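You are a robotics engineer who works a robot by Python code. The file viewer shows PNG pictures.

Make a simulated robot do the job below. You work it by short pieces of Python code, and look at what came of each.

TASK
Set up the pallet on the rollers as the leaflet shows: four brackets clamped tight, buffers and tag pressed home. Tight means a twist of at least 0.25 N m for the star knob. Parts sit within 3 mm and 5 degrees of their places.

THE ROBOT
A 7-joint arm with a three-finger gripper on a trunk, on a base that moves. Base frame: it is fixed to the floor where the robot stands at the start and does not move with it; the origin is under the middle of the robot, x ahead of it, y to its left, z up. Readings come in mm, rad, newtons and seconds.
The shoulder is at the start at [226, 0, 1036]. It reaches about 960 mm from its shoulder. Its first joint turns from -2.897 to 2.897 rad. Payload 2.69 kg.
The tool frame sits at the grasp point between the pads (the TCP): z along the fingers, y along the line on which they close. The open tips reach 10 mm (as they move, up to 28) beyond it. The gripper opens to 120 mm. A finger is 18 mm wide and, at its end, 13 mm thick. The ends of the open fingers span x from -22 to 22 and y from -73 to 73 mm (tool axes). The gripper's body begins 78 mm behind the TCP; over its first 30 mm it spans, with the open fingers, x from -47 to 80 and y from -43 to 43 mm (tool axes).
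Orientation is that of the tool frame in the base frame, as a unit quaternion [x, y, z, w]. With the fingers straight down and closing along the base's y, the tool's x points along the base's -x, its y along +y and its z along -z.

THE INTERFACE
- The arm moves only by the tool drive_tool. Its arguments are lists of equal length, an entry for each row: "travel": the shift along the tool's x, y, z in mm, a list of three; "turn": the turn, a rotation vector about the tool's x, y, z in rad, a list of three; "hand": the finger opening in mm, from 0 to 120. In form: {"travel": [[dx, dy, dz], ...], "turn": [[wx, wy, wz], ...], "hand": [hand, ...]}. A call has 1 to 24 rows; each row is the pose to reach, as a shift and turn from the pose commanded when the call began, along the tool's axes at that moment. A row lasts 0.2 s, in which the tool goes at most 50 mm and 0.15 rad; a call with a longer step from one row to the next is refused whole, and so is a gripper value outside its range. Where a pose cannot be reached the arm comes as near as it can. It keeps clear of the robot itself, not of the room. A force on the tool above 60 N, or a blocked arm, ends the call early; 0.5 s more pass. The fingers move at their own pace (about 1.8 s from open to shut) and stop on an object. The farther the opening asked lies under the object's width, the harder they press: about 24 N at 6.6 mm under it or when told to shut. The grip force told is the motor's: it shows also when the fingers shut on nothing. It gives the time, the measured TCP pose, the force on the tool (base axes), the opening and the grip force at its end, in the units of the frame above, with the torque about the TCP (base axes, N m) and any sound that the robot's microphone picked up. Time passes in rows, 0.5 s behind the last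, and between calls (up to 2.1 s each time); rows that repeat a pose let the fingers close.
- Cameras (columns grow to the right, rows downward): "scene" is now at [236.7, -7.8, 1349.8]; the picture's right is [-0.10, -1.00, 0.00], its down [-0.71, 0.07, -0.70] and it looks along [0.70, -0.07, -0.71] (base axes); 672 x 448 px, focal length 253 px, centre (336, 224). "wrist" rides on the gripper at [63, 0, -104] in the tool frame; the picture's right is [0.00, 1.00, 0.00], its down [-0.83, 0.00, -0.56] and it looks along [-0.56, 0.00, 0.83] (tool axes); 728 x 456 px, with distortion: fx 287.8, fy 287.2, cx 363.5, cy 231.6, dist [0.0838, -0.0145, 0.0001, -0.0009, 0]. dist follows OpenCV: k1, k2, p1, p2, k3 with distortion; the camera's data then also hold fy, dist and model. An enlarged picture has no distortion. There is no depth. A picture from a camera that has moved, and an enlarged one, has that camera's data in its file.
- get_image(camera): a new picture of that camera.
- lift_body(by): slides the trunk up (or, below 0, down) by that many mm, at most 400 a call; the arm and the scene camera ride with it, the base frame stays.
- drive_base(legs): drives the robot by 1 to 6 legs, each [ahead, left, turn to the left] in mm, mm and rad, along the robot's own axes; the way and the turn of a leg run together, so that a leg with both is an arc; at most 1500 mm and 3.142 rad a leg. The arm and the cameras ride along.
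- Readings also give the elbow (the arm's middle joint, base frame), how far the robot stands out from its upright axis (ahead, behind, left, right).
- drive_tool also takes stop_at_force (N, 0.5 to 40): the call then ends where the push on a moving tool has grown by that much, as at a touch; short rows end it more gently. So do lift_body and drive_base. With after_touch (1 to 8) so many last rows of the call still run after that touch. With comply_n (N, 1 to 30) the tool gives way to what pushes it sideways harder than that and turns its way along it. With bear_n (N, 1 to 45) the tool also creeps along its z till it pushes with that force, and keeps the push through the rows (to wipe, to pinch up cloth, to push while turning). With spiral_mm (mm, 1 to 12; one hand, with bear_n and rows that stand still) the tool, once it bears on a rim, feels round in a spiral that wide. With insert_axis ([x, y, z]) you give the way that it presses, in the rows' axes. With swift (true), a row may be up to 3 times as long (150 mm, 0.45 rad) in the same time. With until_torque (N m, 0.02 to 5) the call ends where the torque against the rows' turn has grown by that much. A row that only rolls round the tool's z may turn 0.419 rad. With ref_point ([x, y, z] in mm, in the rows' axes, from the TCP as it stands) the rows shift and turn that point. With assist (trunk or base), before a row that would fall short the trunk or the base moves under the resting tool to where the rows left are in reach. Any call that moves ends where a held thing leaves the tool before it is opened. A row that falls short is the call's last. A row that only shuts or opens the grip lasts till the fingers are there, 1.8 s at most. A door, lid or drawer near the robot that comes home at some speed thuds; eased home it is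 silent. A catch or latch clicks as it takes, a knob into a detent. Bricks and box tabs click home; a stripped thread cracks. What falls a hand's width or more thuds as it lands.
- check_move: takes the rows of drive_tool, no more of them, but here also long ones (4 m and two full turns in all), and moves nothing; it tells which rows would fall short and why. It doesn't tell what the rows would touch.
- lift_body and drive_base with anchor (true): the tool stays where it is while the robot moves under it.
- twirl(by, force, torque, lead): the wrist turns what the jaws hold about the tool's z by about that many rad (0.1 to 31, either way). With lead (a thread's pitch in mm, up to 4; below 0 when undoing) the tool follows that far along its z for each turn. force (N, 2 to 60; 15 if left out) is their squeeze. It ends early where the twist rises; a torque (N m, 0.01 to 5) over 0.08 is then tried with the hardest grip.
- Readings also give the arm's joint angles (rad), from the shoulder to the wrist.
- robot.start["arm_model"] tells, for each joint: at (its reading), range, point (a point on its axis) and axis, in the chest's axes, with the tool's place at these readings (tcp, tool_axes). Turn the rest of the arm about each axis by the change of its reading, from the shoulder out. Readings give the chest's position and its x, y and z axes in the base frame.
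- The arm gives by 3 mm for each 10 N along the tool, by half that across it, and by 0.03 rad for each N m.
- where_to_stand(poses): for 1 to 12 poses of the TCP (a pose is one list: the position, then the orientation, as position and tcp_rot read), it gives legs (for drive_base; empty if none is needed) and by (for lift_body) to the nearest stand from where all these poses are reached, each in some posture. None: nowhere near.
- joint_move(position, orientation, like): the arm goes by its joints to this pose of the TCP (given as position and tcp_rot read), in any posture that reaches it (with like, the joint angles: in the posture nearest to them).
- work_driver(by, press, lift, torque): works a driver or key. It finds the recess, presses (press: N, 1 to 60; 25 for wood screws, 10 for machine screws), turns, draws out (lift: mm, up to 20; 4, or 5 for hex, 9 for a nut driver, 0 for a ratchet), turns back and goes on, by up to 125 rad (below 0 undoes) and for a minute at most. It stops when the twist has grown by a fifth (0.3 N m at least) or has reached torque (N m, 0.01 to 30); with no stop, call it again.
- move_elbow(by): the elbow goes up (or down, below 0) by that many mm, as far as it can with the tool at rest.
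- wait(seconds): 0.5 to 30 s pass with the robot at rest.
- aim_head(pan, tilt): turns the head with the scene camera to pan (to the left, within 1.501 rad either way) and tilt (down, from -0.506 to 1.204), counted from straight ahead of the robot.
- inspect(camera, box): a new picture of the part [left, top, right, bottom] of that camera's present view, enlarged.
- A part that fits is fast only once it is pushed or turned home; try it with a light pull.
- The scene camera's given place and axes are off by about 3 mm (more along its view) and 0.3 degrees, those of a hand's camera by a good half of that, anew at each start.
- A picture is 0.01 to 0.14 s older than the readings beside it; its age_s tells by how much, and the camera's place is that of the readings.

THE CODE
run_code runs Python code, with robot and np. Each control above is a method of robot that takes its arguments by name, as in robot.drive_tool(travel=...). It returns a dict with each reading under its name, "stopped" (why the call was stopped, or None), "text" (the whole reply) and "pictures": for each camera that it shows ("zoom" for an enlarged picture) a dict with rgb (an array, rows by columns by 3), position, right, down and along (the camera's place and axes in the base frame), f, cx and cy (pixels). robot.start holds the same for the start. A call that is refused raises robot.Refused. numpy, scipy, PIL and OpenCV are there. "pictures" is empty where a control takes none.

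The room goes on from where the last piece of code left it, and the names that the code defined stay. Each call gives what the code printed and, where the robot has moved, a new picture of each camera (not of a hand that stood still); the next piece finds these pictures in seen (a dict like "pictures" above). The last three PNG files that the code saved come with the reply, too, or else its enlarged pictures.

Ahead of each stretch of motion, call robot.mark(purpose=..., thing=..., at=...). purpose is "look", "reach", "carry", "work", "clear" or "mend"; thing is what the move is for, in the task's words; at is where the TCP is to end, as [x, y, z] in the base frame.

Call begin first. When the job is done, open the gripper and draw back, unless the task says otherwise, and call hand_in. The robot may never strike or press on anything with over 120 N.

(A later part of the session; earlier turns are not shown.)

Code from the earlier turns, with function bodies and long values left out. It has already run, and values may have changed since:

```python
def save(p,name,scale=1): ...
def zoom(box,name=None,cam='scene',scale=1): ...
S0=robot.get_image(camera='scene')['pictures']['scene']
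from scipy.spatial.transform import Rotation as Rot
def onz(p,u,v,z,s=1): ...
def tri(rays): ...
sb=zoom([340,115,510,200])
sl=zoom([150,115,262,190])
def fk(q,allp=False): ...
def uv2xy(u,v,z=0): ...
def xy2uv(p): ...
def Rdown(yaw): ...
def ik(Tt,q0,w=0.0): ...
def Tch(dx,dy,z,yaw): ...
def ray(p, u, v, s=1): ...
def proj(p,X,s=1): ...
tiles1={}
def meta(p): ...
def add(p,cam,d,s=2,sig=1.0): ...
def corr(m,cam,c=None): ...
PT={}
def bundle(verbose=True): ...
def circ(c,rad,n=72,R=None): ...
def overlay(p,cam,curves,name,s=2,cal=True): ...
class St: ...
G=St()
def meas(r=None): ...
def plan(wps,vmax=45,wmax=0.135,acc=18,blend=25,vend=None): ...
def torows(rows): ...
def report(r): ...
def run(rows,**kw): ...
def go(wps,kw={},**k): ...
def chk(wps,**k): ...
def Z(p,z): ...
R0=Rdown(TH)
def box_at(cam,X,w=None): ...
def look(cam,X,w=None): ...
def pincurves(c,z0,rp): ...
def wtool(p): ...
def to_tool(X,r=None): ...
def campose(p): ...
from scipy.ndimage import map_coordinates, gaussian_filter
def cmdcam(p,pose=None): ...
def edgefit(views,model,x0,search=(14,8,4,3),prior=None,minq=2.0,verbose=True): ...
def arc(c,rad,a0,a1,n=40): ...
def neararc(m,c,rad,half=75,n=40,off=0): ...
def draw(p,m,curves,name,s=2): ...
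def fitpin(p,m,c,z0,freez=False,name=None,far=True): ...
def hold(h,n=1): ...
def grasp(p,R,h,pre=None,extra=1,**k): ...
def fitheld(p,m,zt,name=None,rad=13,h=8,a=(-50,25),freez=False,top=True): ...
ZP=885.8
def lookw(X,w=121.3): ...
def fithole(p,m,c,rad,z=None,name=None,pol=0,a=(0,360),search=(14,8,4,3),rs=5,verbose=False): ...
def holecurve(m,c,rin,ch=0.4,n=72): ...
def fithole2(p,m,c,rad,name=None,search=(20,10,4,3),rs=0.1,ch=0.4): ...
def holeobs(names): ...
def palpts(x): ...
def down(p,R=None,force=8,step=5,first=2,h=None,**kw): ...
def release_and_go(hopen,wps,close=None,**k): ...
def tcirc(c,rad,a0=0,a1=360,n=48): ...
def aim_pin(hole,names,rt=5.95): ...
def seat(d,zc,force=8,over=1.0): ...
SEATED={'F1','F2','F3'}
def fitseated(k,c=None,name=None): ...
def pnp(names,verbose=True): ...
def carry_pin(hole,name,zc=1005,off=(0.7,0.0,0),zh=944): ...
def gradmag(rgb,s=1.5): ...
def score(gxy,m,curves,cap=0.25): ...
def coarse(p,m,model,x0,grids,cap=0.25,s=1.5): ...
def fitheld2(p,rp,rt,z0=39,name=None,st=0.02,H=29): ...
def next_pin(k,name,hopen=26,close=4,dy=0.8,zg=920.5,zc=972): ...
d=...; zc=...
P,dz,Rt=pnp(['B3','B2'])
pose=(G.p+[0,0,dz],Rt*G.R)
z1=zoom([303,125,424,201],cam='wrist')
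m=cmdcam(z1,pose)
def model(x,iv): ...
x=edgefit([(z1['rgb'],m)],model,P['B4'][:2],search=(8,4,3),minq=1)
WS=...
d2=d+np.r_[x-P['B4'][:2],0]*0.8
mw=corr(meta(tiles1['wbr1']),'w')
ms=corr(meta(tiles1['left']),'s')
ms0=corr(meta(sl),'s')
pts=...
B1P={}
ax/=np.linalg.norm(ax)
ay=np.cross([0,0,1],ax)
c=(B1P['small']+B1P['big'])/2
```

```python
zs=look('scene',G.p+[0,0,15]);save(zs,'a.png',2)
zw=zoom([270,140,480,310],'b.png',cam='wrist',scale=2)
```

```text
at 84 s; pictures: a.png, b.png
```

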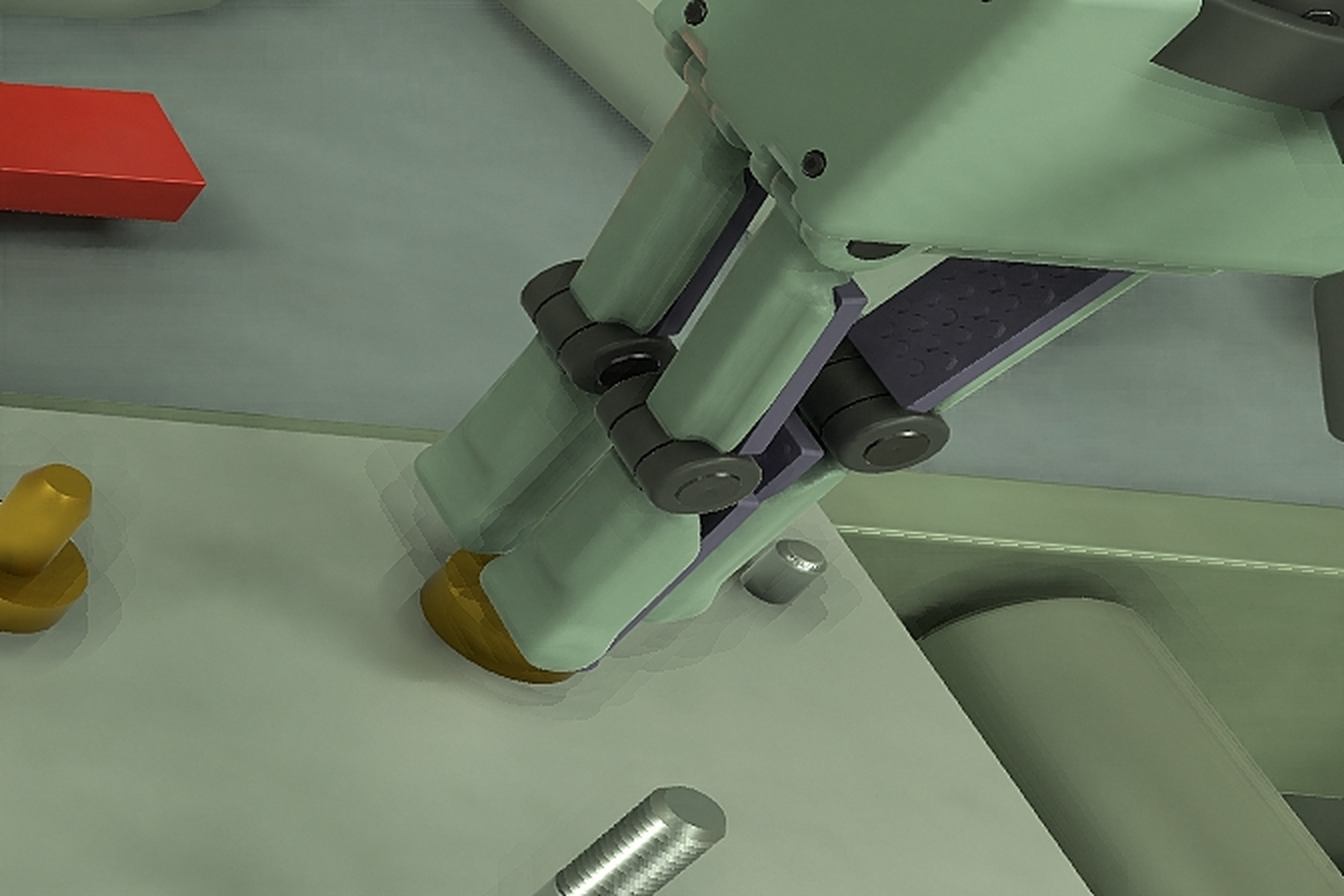

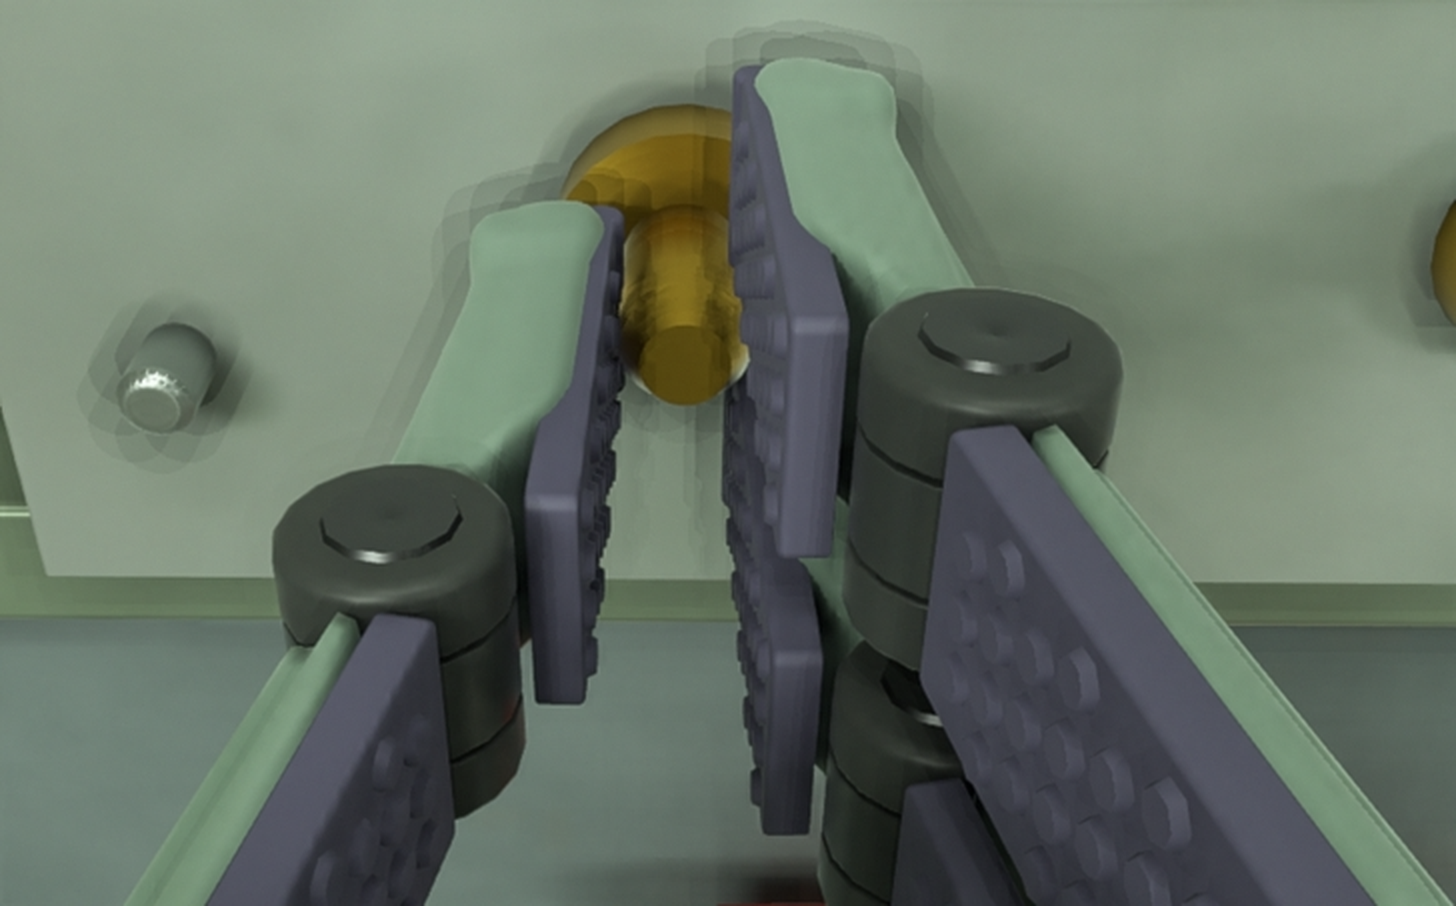

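```python
mw=corr(meta(zw),'w');ms=corr(meta(zs),'s');tp,tR=campose(zw)
for nm,a_,b_ in [('dbl cap',(997,331),(713,489)),('sgl cap',(390,515),(899,447)),('sgl padtop',(553,500),(812,453)),('dbl padtop',(818,325),(750,503))]:
    X,e=tri([ray(mw,*a_,2),ray(ms,*b_,2)]);print(nm,tR.inv().apply(X-tp),e)
```

```text
dbl cap [ 25.87  17.16 -31.84] [0.39, 0.39]
sgl cap [ 14.82 -16.3  -33.68] [0.21, 0.21]
sgl padtop [ 12.4   -7.52 -28.22] [0.39, 0.39]
dbl padtop [ 24.12   7.9  -27.52] [0.55, 0.55]
at 84 s; pictures: none, as the robot has not moved
```

```python
def brgrasp(big,small,off=34,z=894):
    ax=np.array(small)-np.array(big);ax[2]=0;ax/=np.linalg.norm(ax);c=(np.array(big)+np.array(small))/2
    return Z(c-off*ax,z),np.arctan2(ax[1],ax[0])
tgt,yaw=brgrasp(B1P['big'],B1P['small']);Rg=Rdown(yaw)
wps=[(Z(G.p,985),None,30),(Z(tgt,975),Rg,76),(tgt,None,None)]
chk(wps)
h0=G.h;G.h=24;print(len(plan(wps,blend=35,acc=18,vend=6,vmax=48)));G.h=h0
```

```text
every row is in reach
21
at 84 s; pictures: scene, wrist
```

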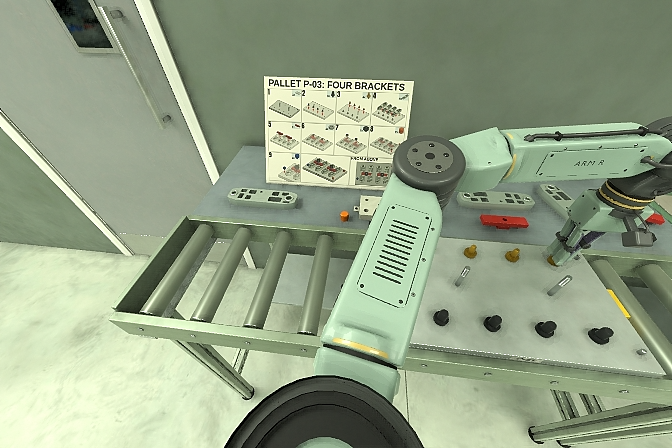

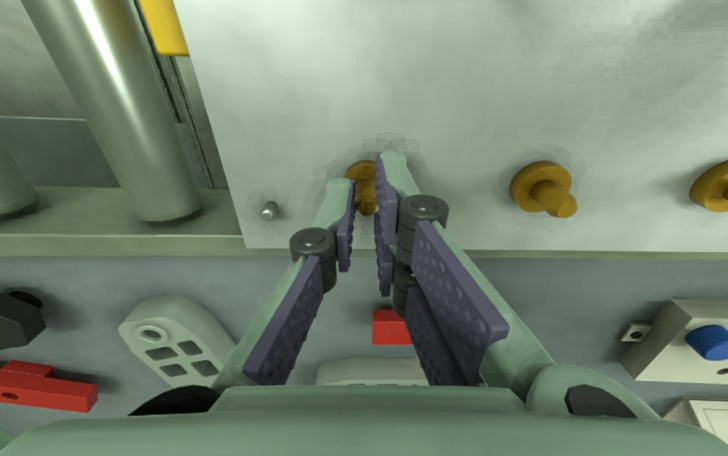

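```python
tgt[2]=894.5
wps=[(Z(G.p,985),None,30),(Z(tgt,975),Rg,76),(tgt,None,None)]
robot.mark(purpose='reach',thing='first bracket',at=list(tgt))
r=release_and_go(24,wps,close=40,blend=35,acc=18,vend=6,vmax=48)
```

```text
t 91.3 pos [1106.   395.3  896.3] err [ 0.5  -0.53  1.8 ] rerr(mrad) [ 0.   0.  -2.7] F [0.8, 0.3, 3.6] T [-0.06, -0.21, -0.05] w 55.9 gf 23.8 stop None
    mean force: [0.6, -0.1, 0.98] | joint angles: [-0.862, 1.759, 1.564, 1.314, -1.752, -1.625, -1.787] | joints allow a turn about the tool's z of: [4.712, -1.222]
at 91 s; pictures: scene, wrist
```

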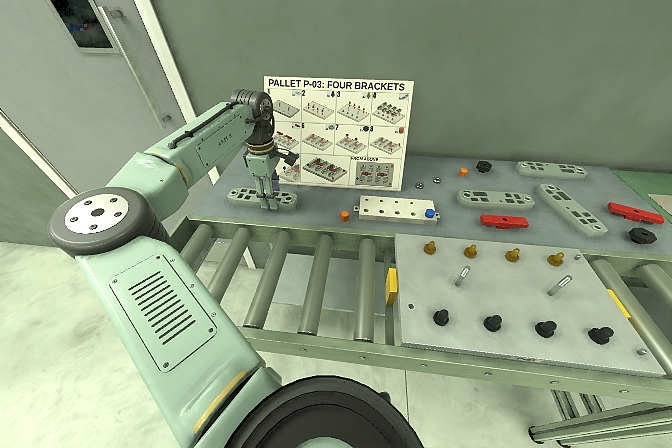

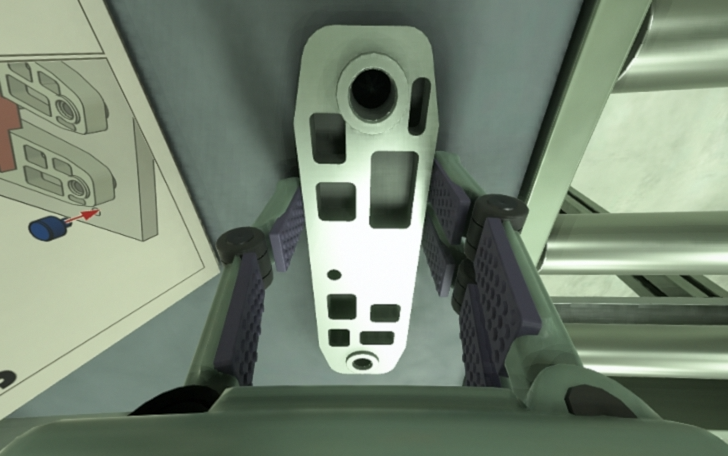

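```python
zb=zoom([295,45,450,142],'a.png',cam='wrist',scale=2)
zsm=zoom([303,310,424,386],'b.png',cam='wrist',scale=2)
```

```text
at 91 s; pictures: a.png, b.png
```

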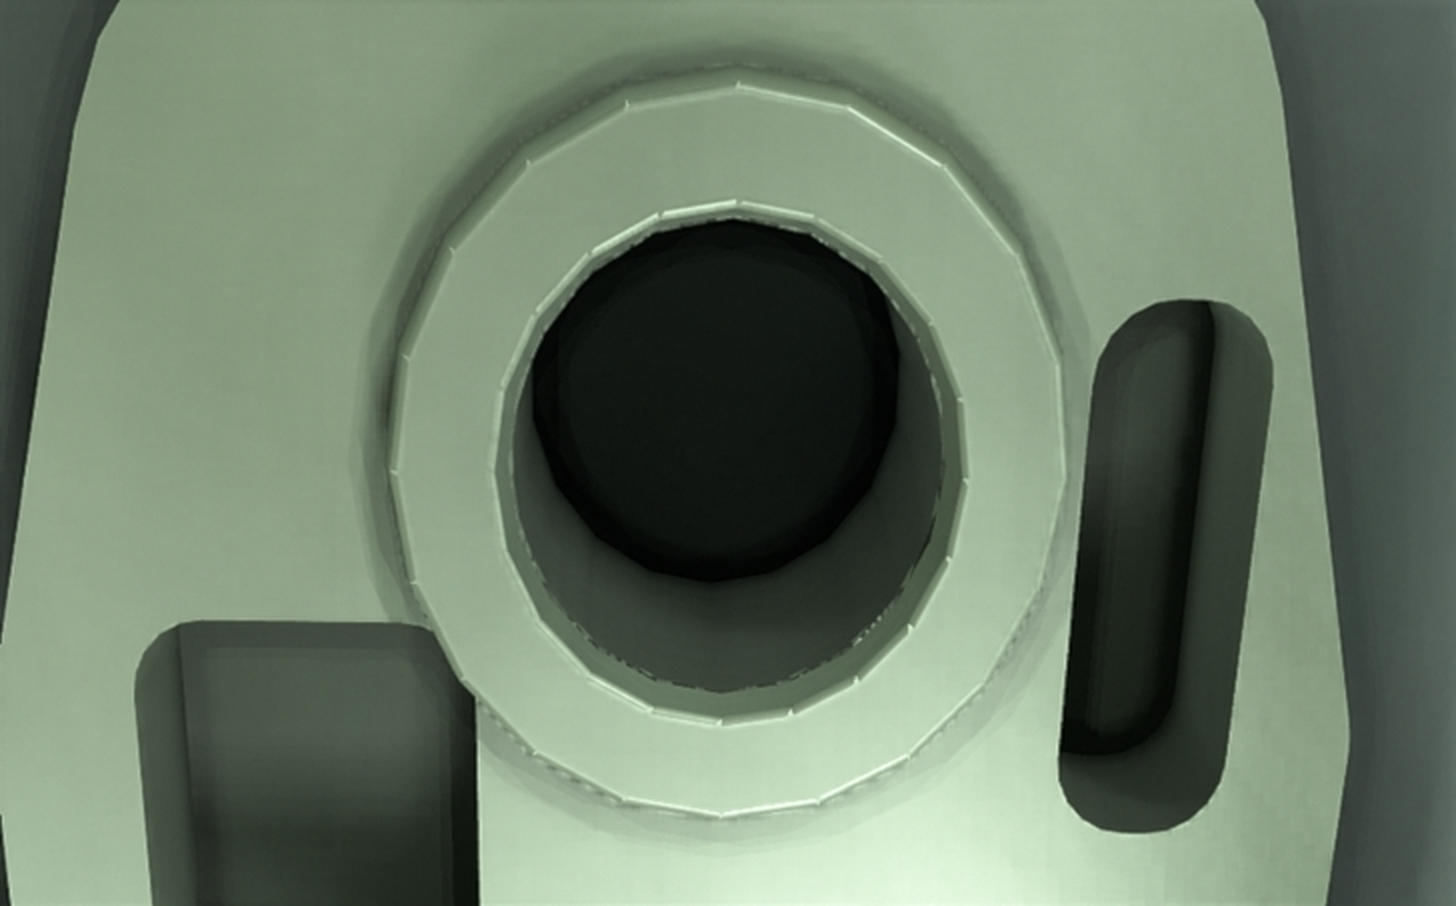

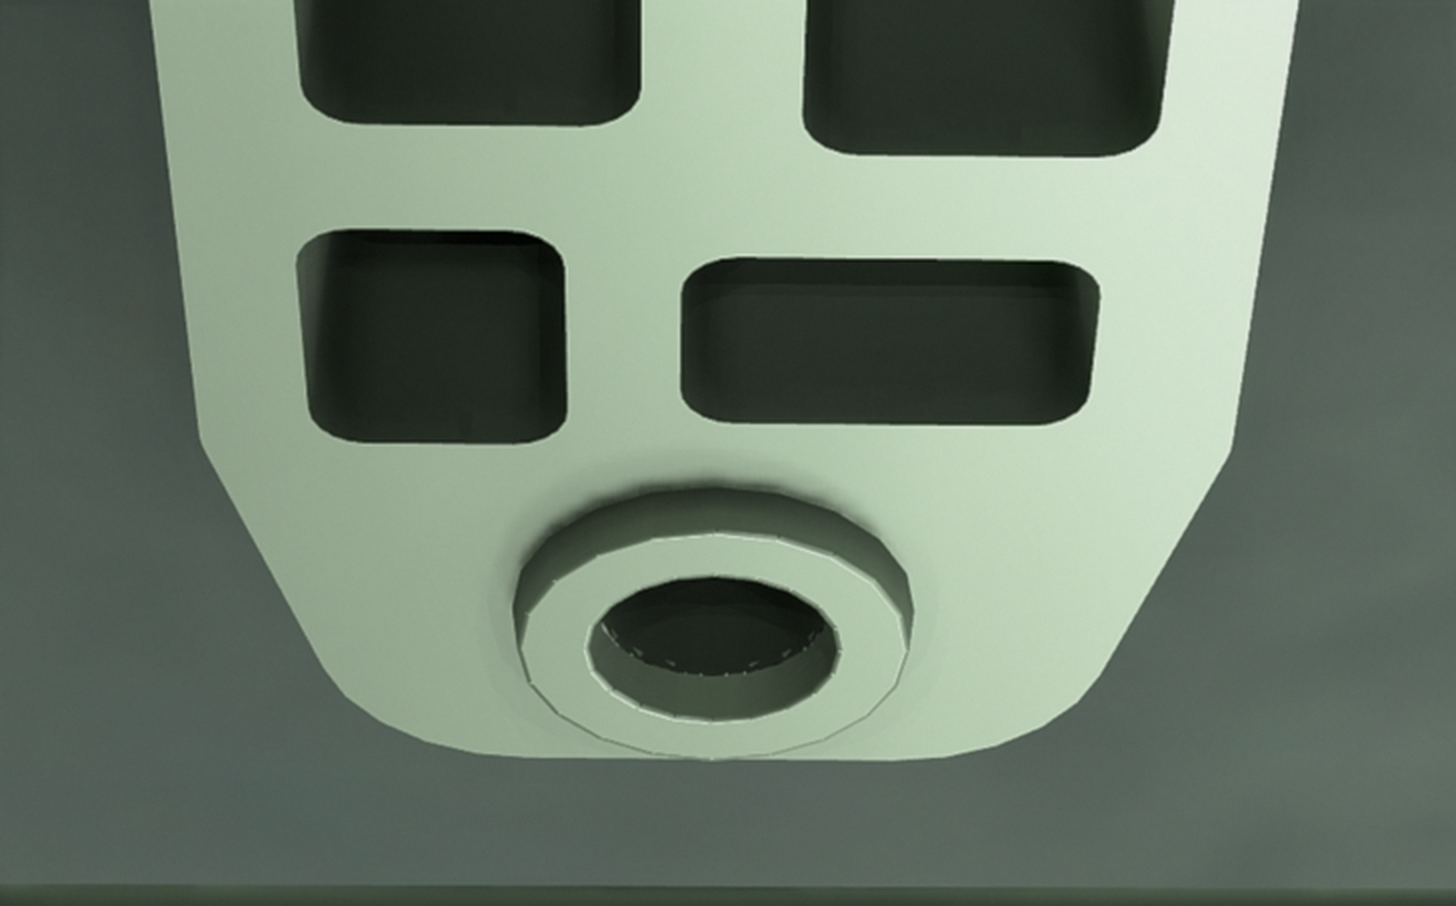

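```python
def tplane(m,u,v,zt,s=2):
    o,d=ray(m,u,v,s);o=G.R.inv().apply(o-G.p);d=G.R.inv().apply(d);return o+d*(zt-o[2])/d[2]
mb=cmdcam(zb);msm=cmdcam(zsm)
for zt in [6,7,8,9,10]:
    b=[tplane(mb,*uv,zt) for uv in [(738,204),(720,722),(738,85),(722,816),(497,470),(963,400)]]
    s_=[tplane(msm,*uv,zt) for uv in [(715,576),(713,722),(716,533),(712,759)]]
    cb=np.mean(b[:4],0);cs=np.mean(s_,0)
    print(zt,cb,cs,np.linalg.norm(cb-cs),np.linalg.norm(b[0]-b[1]),np.linalg.norm(b[2]-b[3]),np.linalg.norm(s_[0]-s_[1]),np.linalg.norm(s_[2]-s_[3]))
for zt in [9,10,11,12,13]:
    a=[tplane(mb,*uv,zt) for uv in [(1350,745)]];s_=[tplane(msm,*uv,zt) for uv in [(200,440),(1232,450),(716,487)]]
    print(zt,a,s_)
zmid=zoom([250,95,490,300],'a.png',cam='wrist',scale=2)
```

```text
6 [47.05  2.45  6.  ] [-114.76   -1.07    6.  ] 161.8488110405482 17.85205238482909 25.128262993767603 13.796888428342019 21.334777809415318
7 [46.89  2.47  7.  ] [-116.36   -1.07    7.  ] 163.29393587747953 18.011450801942285 25.352629652551013 13.920078867690867 21.525272982685912
8 [46.74  2.5   8.  ] [-117.96   -1.08    8.  ] 164.73906071441093 18.170849219055487 25.576996311334437 14.043269307039688 21.71576815595639
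9 [46.58  2.52  9.  ] [-119.56   -1.09    9.  ] 166.18418555134227 18.33024763616869 25.801362970117857 14.166459746388453 21.906263329226928
10 [46.43  2.54 10.  ] [-121.16   -1.1    10.  ] 167.6293103882736 18.489646053281884 26.025729628901267 14.289650185737274 22.096758502497465
9 [array([36.62, 27.91,  9.  ])] [array([-100.59,  -28.61,    9.  ]), array([-100.85,   26.62,    9.  ]), array([-104.42,   -0.99,    9.  ])]
10 [array([36.38, 28.15, 10.  ])] [array([-102.02,  -28.86,   10.  ]), array([-102.29,   26.85,   10.  ]), array([-105.89,   -0.99,   10.  ])]
11 [array([36.14, 28.39, 11.  ])] [array([-103.46,  -29.1 ,   11.  ]), array([-103.73,   27.09,   11.  ]), array([-107.35,   -1.  ,   11.  ])]
12 [array([35.9 , 28.64, 12.  ])] [array([-104.89,  -29.35,   12.  ]), array([-105.16,   27.32,   12.  ]), array([-108.82,   -1.01,   12.  ])]
13 [array([35.65, 28.88, 13.  ])] [array([-106.33,  -29.6 ,   13.  ]), array([-106.6 ,   27.55,   13.  ]), array([-110.29,   -1.02,   13.  ])]
at 91 s; pictures: a.png
```

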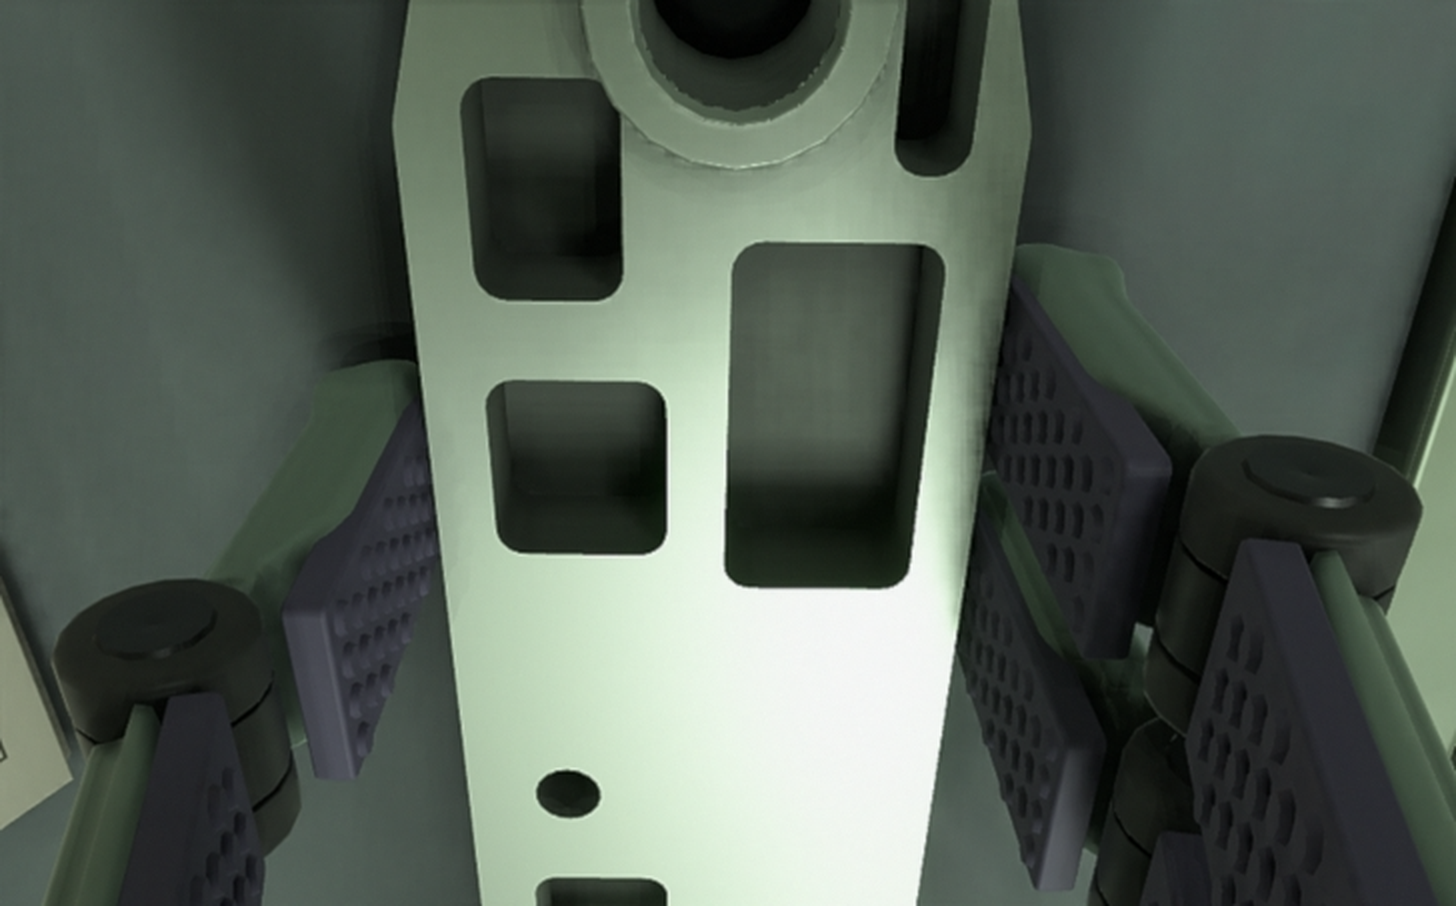

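```python
ZT=10.7
def pocket(p,m,seed,half):
    g=gaussian_filter(p['rgb'].astype(float).mean(2),1.0)
    from scipy.ndimage import label,binary_fill_holes
    u,v=seed[0]//2,seed[1]//2
    # radial search for the strongest dark->bright step
    pts=[]
    for a in np.linspace(0,2*np.pi,60,endpoint=False):
        e=np.array([np.cos(a)*half[0],np.sin(a)*half[1]])/2;sc_=1/max(abs(np.cos(a)),abs(np.sin(a)))
        t=np.linspace(0.72,1.14,200)*sc_;Q=np.array([u,v])+t[:,None]*e
        pr=map_coordinates(g,[Q[:,1]-.5,Q[:,0]-.5],order=1);j=np.argmax(pr[10:]-pr[:-10])+5
        pts.append(tplane(m,Q[j,0],Q[j,1],ZT,1))
    return np.array(pts)
mm=cmdcam(zmid)
PK=[pocket(zmid,mm,(830,415),(102,173)),pocket(zmid,mm,(578,467),(86,87)),pocket(zsm,msm,(434,337),(131,106)),pocket(zsm,msm,(888,341),(205,83))]
PK.append(np.array([tplane(mm,568+32*np.cos(a),794+24*np.sin(a),ZT) for a in np.linspace(0,2*np.pi,24,endpoint=False)]))
b=np.mean([tplane(mb,*uv,8.2) for uv in [(738,204),(720,722),(738,85),(722,816)]],0);s_=np.mean([tplane(msm,*uv,8.2) for uv in [(715,576),(713,722),(716,533),(712,759)]],0)
# bracket frame: origin = big bore on top face, x = towards small bore, z = up
ex=(s_-b)/np.linalg.norm(s_-b);ez=np.array([0,0,-1.]);Mb=np.c_[ex,np.cross(ez,ex),ez];ob=np.r_[b[:2],ZT]
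BRK=[(C-ob)@Mb for C in PK]
def clean(C):
    # drop outliers from a closed outline
    d=np.linalg.norm(C-(np.roll(C,1,0)+np.roll(C,-1,0))/2,axis=1);return C[d<0.7]
BRK=[clean(C) for C in BRK]
for C in BRK: print(len(C),C.min(0),C.max(0))
TB0=(ob,Rot.from_matrix(Mb))   # bracket pose in the tool frame
def brpts(T,C,pose=None):
    tp,tR=pose if pose is not None else (G.p,G.R);return tp+tR.apply(T[0]+T[1].apply(C))
draw(zmid,mm,[brpts(TB0,C) for C in BRK],'a.png');draw(zsm,msm,[brpts(TB0,C) for C in BRK],'b.png')
print(ob,s_)
```

```text
55 [19.78  0.31 -0.  ] [57.91 20.6   0.  ]
60 [ 34.13 -23.53  -0.  ] [54.21 -5.33  0.  ]
60 [132.26 -22.4   -0.  ] [150.42  -8.3    0.  ]
60 [133.79  -2.36  -0.  ] [148.04  19.65   0.  ]
24 [ 84.3  -20.87  -0.  ] [ 92.04 -13.13   0.  ]
[46.71  2.5  10.7 ] [-118.28   -1.08    8.2 ]
at 91 s; pictures: a.png, b.png
```

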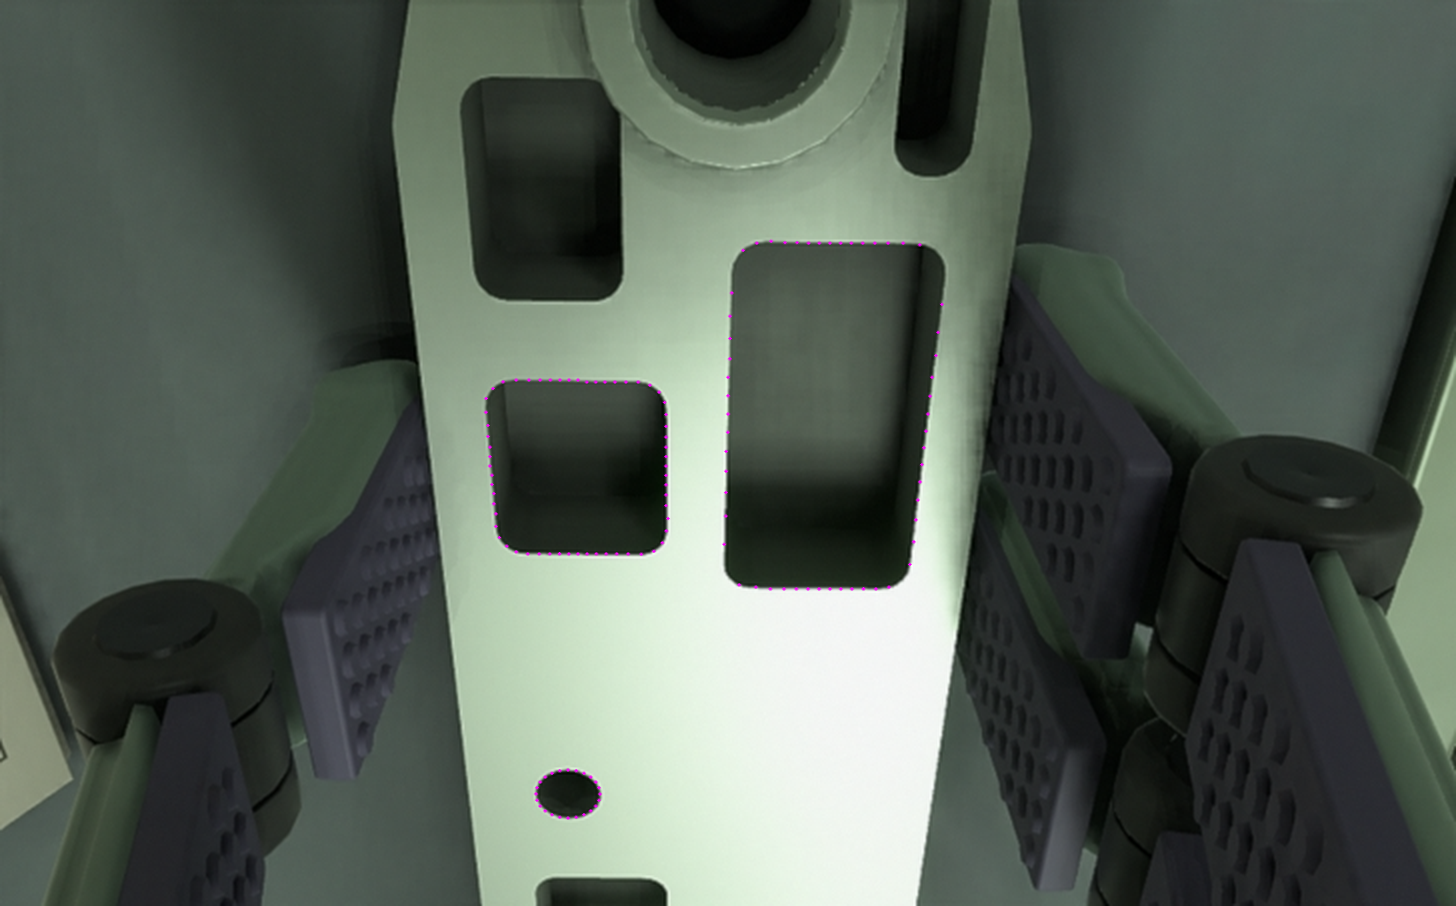

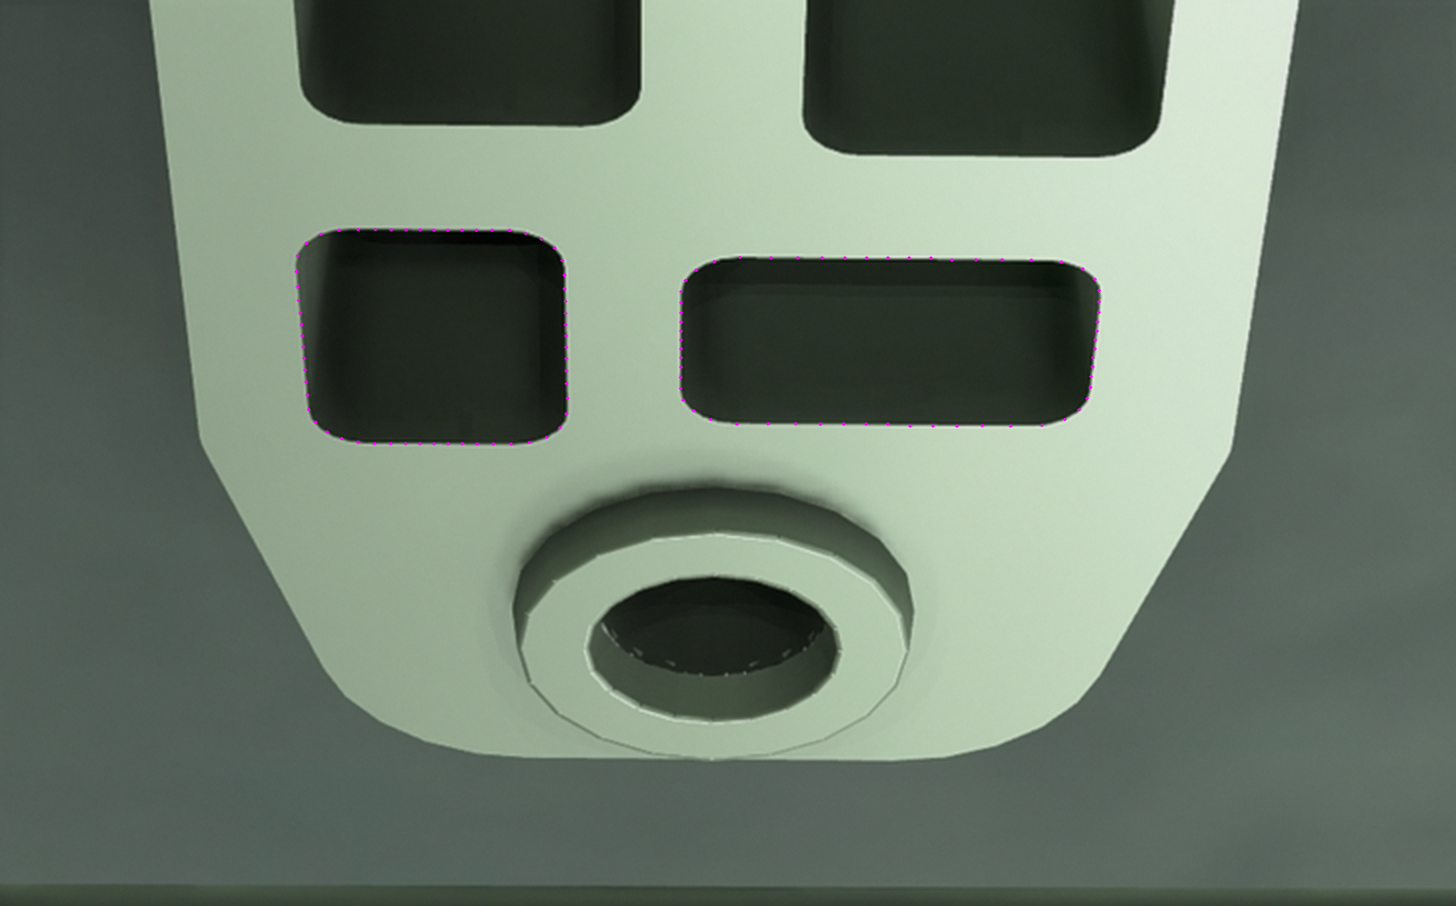

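```python
def brplace(TB,Pb,Ps,zbottom):
    """tool pose that puts the bracket level with its bores on Pb, Ps and its underside at zbottom"""
    ax=Z(Ps,0)-Z(Pb,0);yaw=np.arctan2(ax[1],ax[0]);Rb=Rot.from_euler('z',yaw)
    o=(Z(Pb,0)+Z(Ps,0))/2-Rb.apply([82.5,0,0]);o[2]=zbottom+22
    Rt=Rb*TB[1].inv();return o-Rt.apply(TB[0]),Rt
p4,R4=brplace(TB0,PT['F4']+[0.5,0,0],PT['B4']+[0.3,0,0],ZP+8)
print(p4,np.degrees((R4*R0.inv()).as_rotvec()))
wps=[(Z(G.p,1005),None,None),(Z(p4,1010),R4,None),(Z(p4,972),None,None)]
chk(wps)
robot.mark(purpose='carry',thing='first bracket',at=list(p4))
rows=plan(wps,blend=45,acc=10,vmax=48,vend=8);print(len(rows))
r=run(rows)
```

```text
[ 700.73 -220.44  926.5 ] [-0.   -0.    0.48]
every row is in reach
23
t 96.4 pos [ 702.4 -221.   971.4] err [ 1.67 -0.56 -0.6 ] rerr(mrad) [ 3.98 -0.41  2.28] F [0.6, 1.3, -3.8] T [0.01, 0.15, 0.01] w 55.9 gf 24.0 stop None
    joint angles: [0.38, 1.901, 1.461, 1.571, -1.904, -1.677, -1.78] | joints allow a turn about the tool's z of: [4.712, -1.222]
at 96 s; pictures: scene, wrist
```

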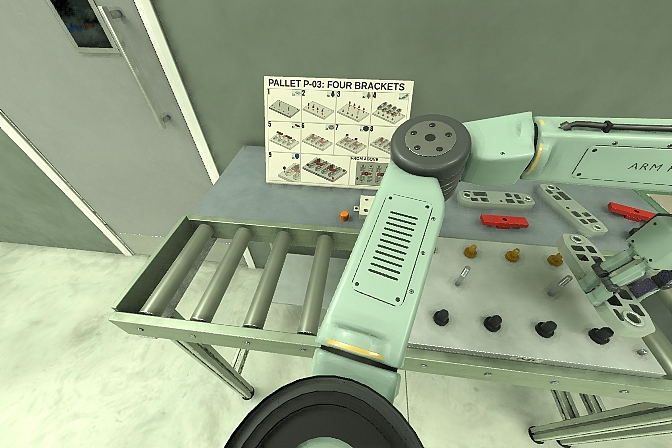

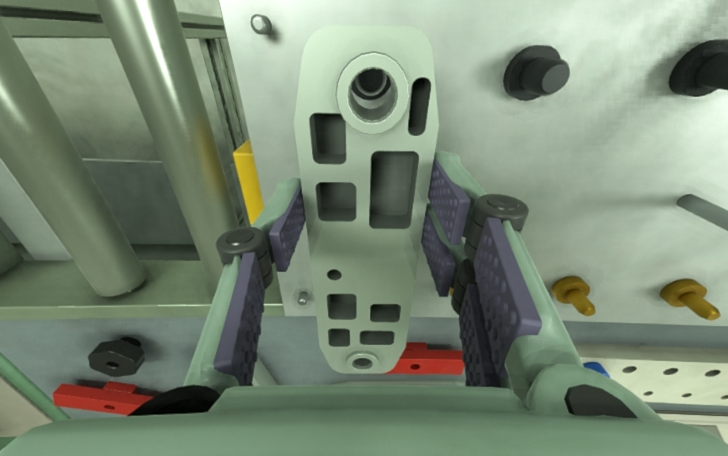

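```python
def fitbr(T0,name=None,grid=True):
    p1=zoom([270,110,470,300],cam='wrist');p2=zoom([303,300,424,376],cam='wrist')
    views=[(p1['rgb'],cmdcam(p1)),(p2['rgb'],cmdcam(p2))]
    def T(x):
        dR=Rot.from_rotvec(np.array(x[3:6])/1000);return (dR.apply(T0[0]-[0,0,15])+[0,0,15]+x[:3],dR*T0[1])
    def model(x,iv): return [(brpts(T(x),BRK[i]),0) for i in ([0,1,4] if iv==0 else [2,3])]
    x0=np.zeros(6)
    if grid: x0=coarse(p1,views[0][1],model,x0,[np.arange(-5,5.1,0.5),np.arange(-1.5,1.6,0.5),np.arange(-4,4.1,1)],cap=1.0,s=2)
    x=edgefit(views,model,x0,search=(16,8,4,3),minq=3)
    if name: draw(p1,views[0][1],model(x,0),name)
    return T(x)
TB=fitbr(TB0,'a.png')
P,dz,Rt=pnp(['F3','B2','B1'])
pose=(G.p+[0,0,dz],Rt*G.R)
bb=brpts(TB,np.array([[0,0,-22],[165,0,-22.]]),pose);print(bb,P['F4']-bb[0],P['B4']-bb[1])
zb=zoom([312,55,433,131],cam='wrist')
draw(zb,cmdcam(zb,pose),[arc(P['F4']+[0,0,29],5.95,0,6.28,30)],'b.png')
```

```text
fit n 259 med 0.26 x [ 0.03  0.06 -0.07  1.33  2.04  0.33]
pnp [765.05 -95.13] -12.470837140963962 dz 0.0037903553691916317 tilt [ 4.7  -1.74] res ['F3', 'B2', 'B1'] [ 0.35  0.17 -1.24 -0.5   0.28  0.07 -0.15  0.63 -1.2   0.52]
[[ 655.51 -208.28  939.45]
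 [ 816.29 -245.36  939.22]] [  0.03   0.05 -53.65] [ -0.04  -0.31 -53.42]
at 96 s; pictures: a.png, b.png
```

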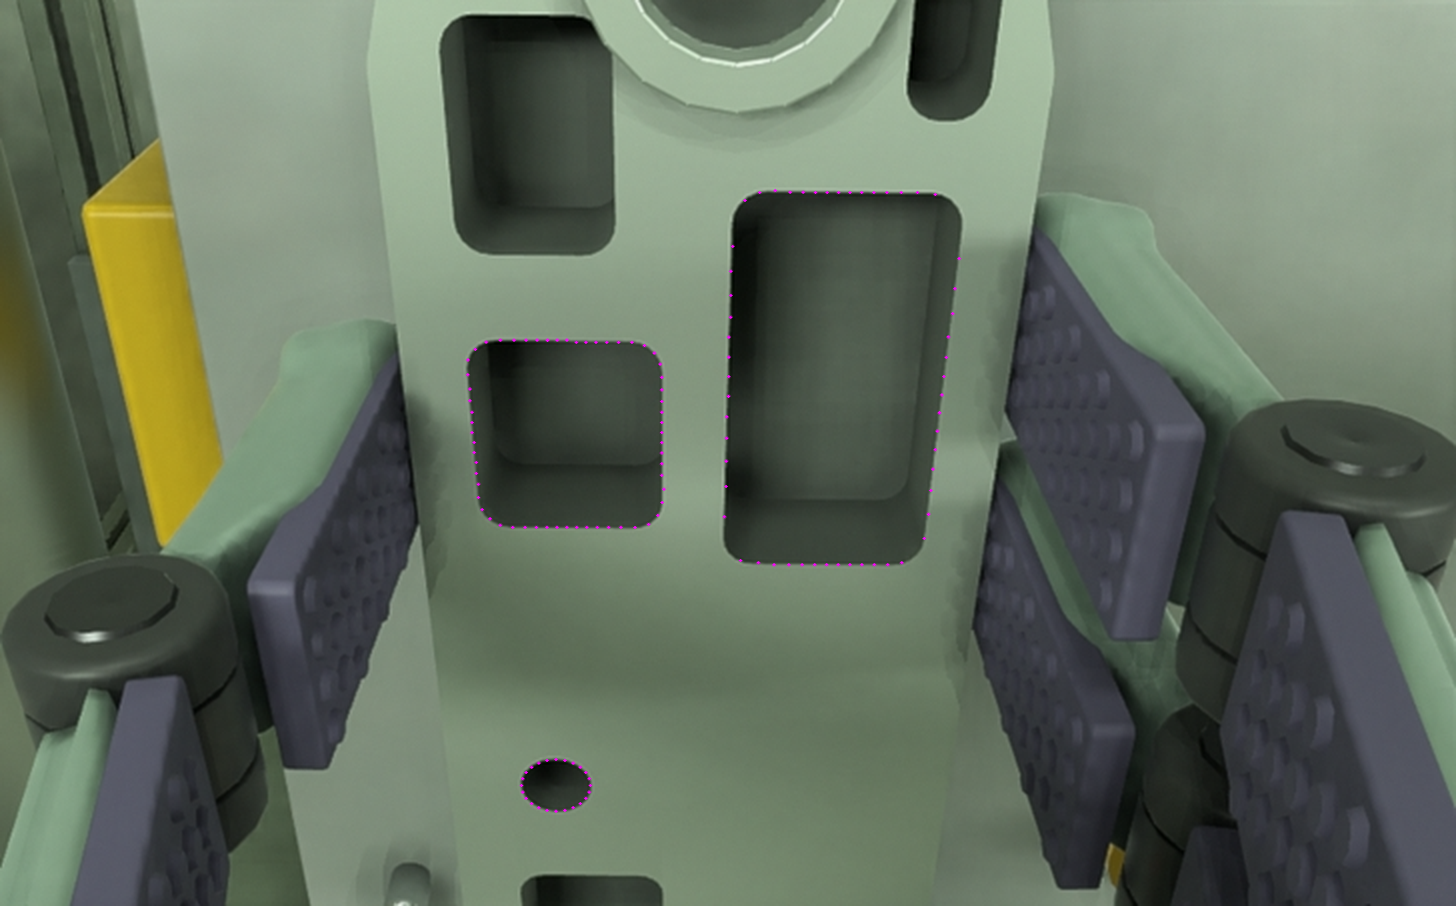

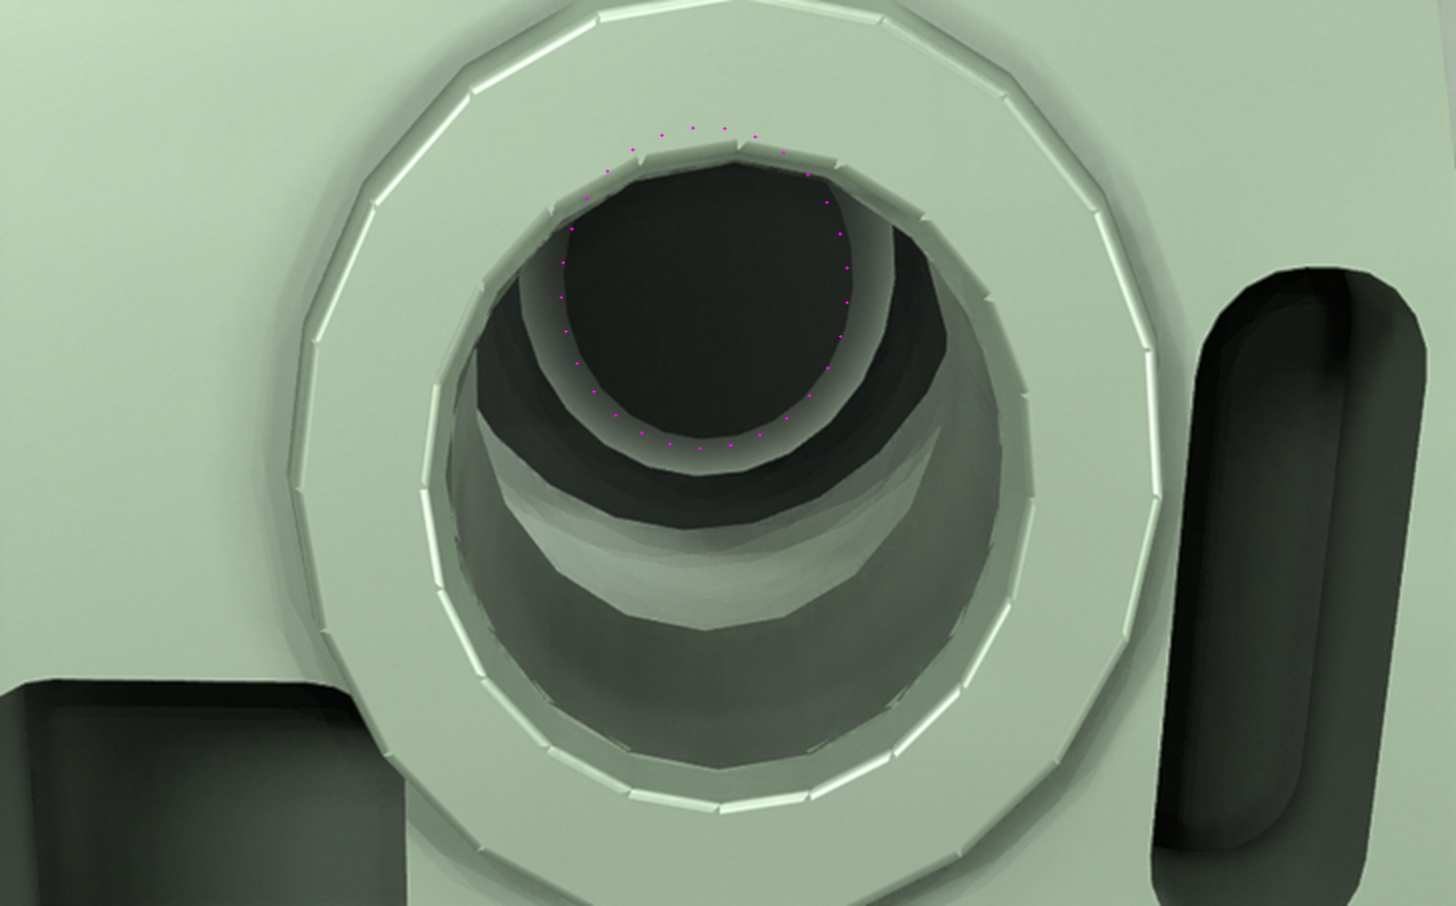

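```python
r=down(G.p+[-0.2,0,-46.3],force=10)
```

```text
t 98.8 pos [ 700.9 -221.5  924.6] err [ 0.37 -1.06 -1.1 ] rerr(mrad) [ 1.99 -0.2   2.28] F [-0.8, -0.1, -1.7] T [0.04, 0.14, -0.02] w 55.9 gf 23.9 stop None
    joint angles: [0.374, 1.845, 1.513, 1.623, -1.848, -1.614, -1.803] | joints allow a turn about the tool's z of: [4.712, -1.222]
at 99 s; pictures: scene, wrist
```

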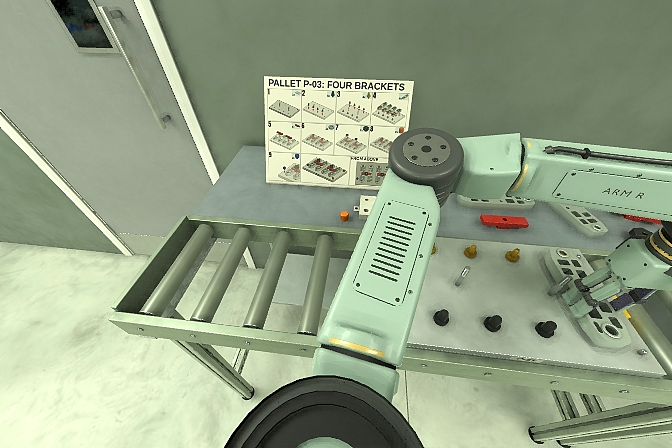

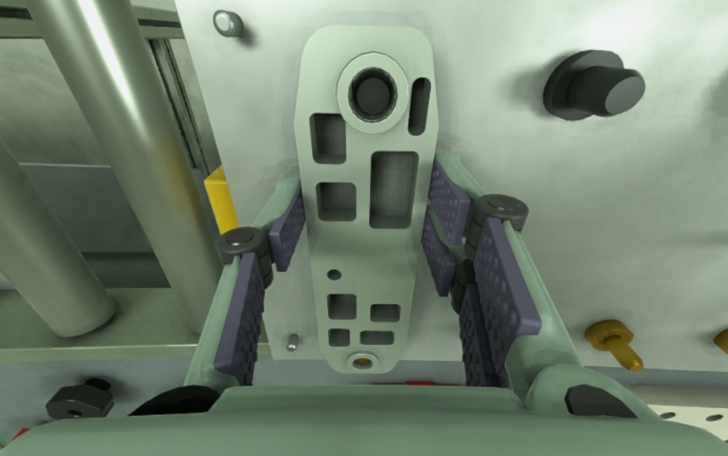

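```python
msb=corr(meta(sb),'s')
for k,(uv,z) in {'br2b':((126,381),888.2),'br2s':((496,400),888.2),'br3b':((682,342),888.2),'br3s':((830,540),888.2),'br4s':((591,224),888.2),'br4b':((929,248),888.2),'o2':((190,256),881.7),'knob1':((334,221),890),'knob2':((1092,568),890),'red1':((290,504),886.5),'red2':((1135,463),886.5),'shelfBR':((1157,248),863.7),'shelfB':((100,195),863.7)}.items():
    X=onz(msb,*uv,z,2);print(k,X,xy2uv(X),(X-PT[k]) if k in PT else '')
    if k not in PT or k.startswith('br'): PT[k]=X
for k in ['w1','w2','o1','blue']: print(k,PT[k],xy2uv(PT[k]))
print(np.linalg.norm(PT['br4s']-PT['br4b']),np.linalg.norm(PT['br2s']-PT['br2b']),np.linalg.norm(PT['br3s']-PT['br3b']))
pl=zoom([415,255,600,385],'a.png',scale=2)
m0=corr(meta(S0),'s')
for k,uv in {'footL':(201,335),'footR1':(442,366),'footR2':(464,369)}.items(): print(k,xy2uv(onz(m0,*uv,0)))
save(S0,'b.png',2)
```

```text
br2b [1057.26 -159.68  888.2 ] [1067.13   67.35] 
br2s [1024.49 -321.84  888.2 ] [1069.36  -98.07] [ 2.25 -0.87 -1.24]
br3b [1067.7  -422.88  888.2 ] [1132.95 -187.7 ] [ 1.71 -0.89 -1.02]
br3s [ 902.05 -426.09  888.2 ] [ 971.72 -225.84] [-0.53  0.35 -0.34]
br4s [1190.89 -419.07  888.2 ] [1252.56 -157.94] 
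br4b [1148.5  -578.61  888.2 ] [1244.84 -322.84] 
o2 [1189.16 -212.79  881.7 ] [1207.27   43.31] 
knob1 [1203.17 -288.64  890.  ] [1237.    -27.86] 
knob2 [ 870.01 -520.64  890.  ] [ 960.39 -325.03] [-0.26  0.18 -0.11]
red1 [ 952.5  -213.16  886.5 ] [976.03  -7.06] [-0.33  0.12  0.11]
red2 [ 948.86 -581.69  886.5 ] [1050.36 -368.04] 
shelfBR [1185.44 -728.42  863.7 ] [1312.6  -461.46] 
shelfB [1302.47 -184.21  863.7 ] [1311.98   95.2 ] 
w1 [1139.48  -51.47  871.38] [1124.62  190.5 ]
w2 [1161.26 -116.51  871.49] [1159.65  131.53]
o1 [1019.79  198.52  880.8 ] [954.81 409.54]
blue [991.81 -25.93 894.41] [974.89 184.25]
165.07368214344316 165.43084200019086 165.67306602856888
footL [664.63 801.4 ]
footR1 [ 660.12 -420.96]
footR2 [ 658.99 -522.94]
at 99 s; pictures: a.png, b.png
```

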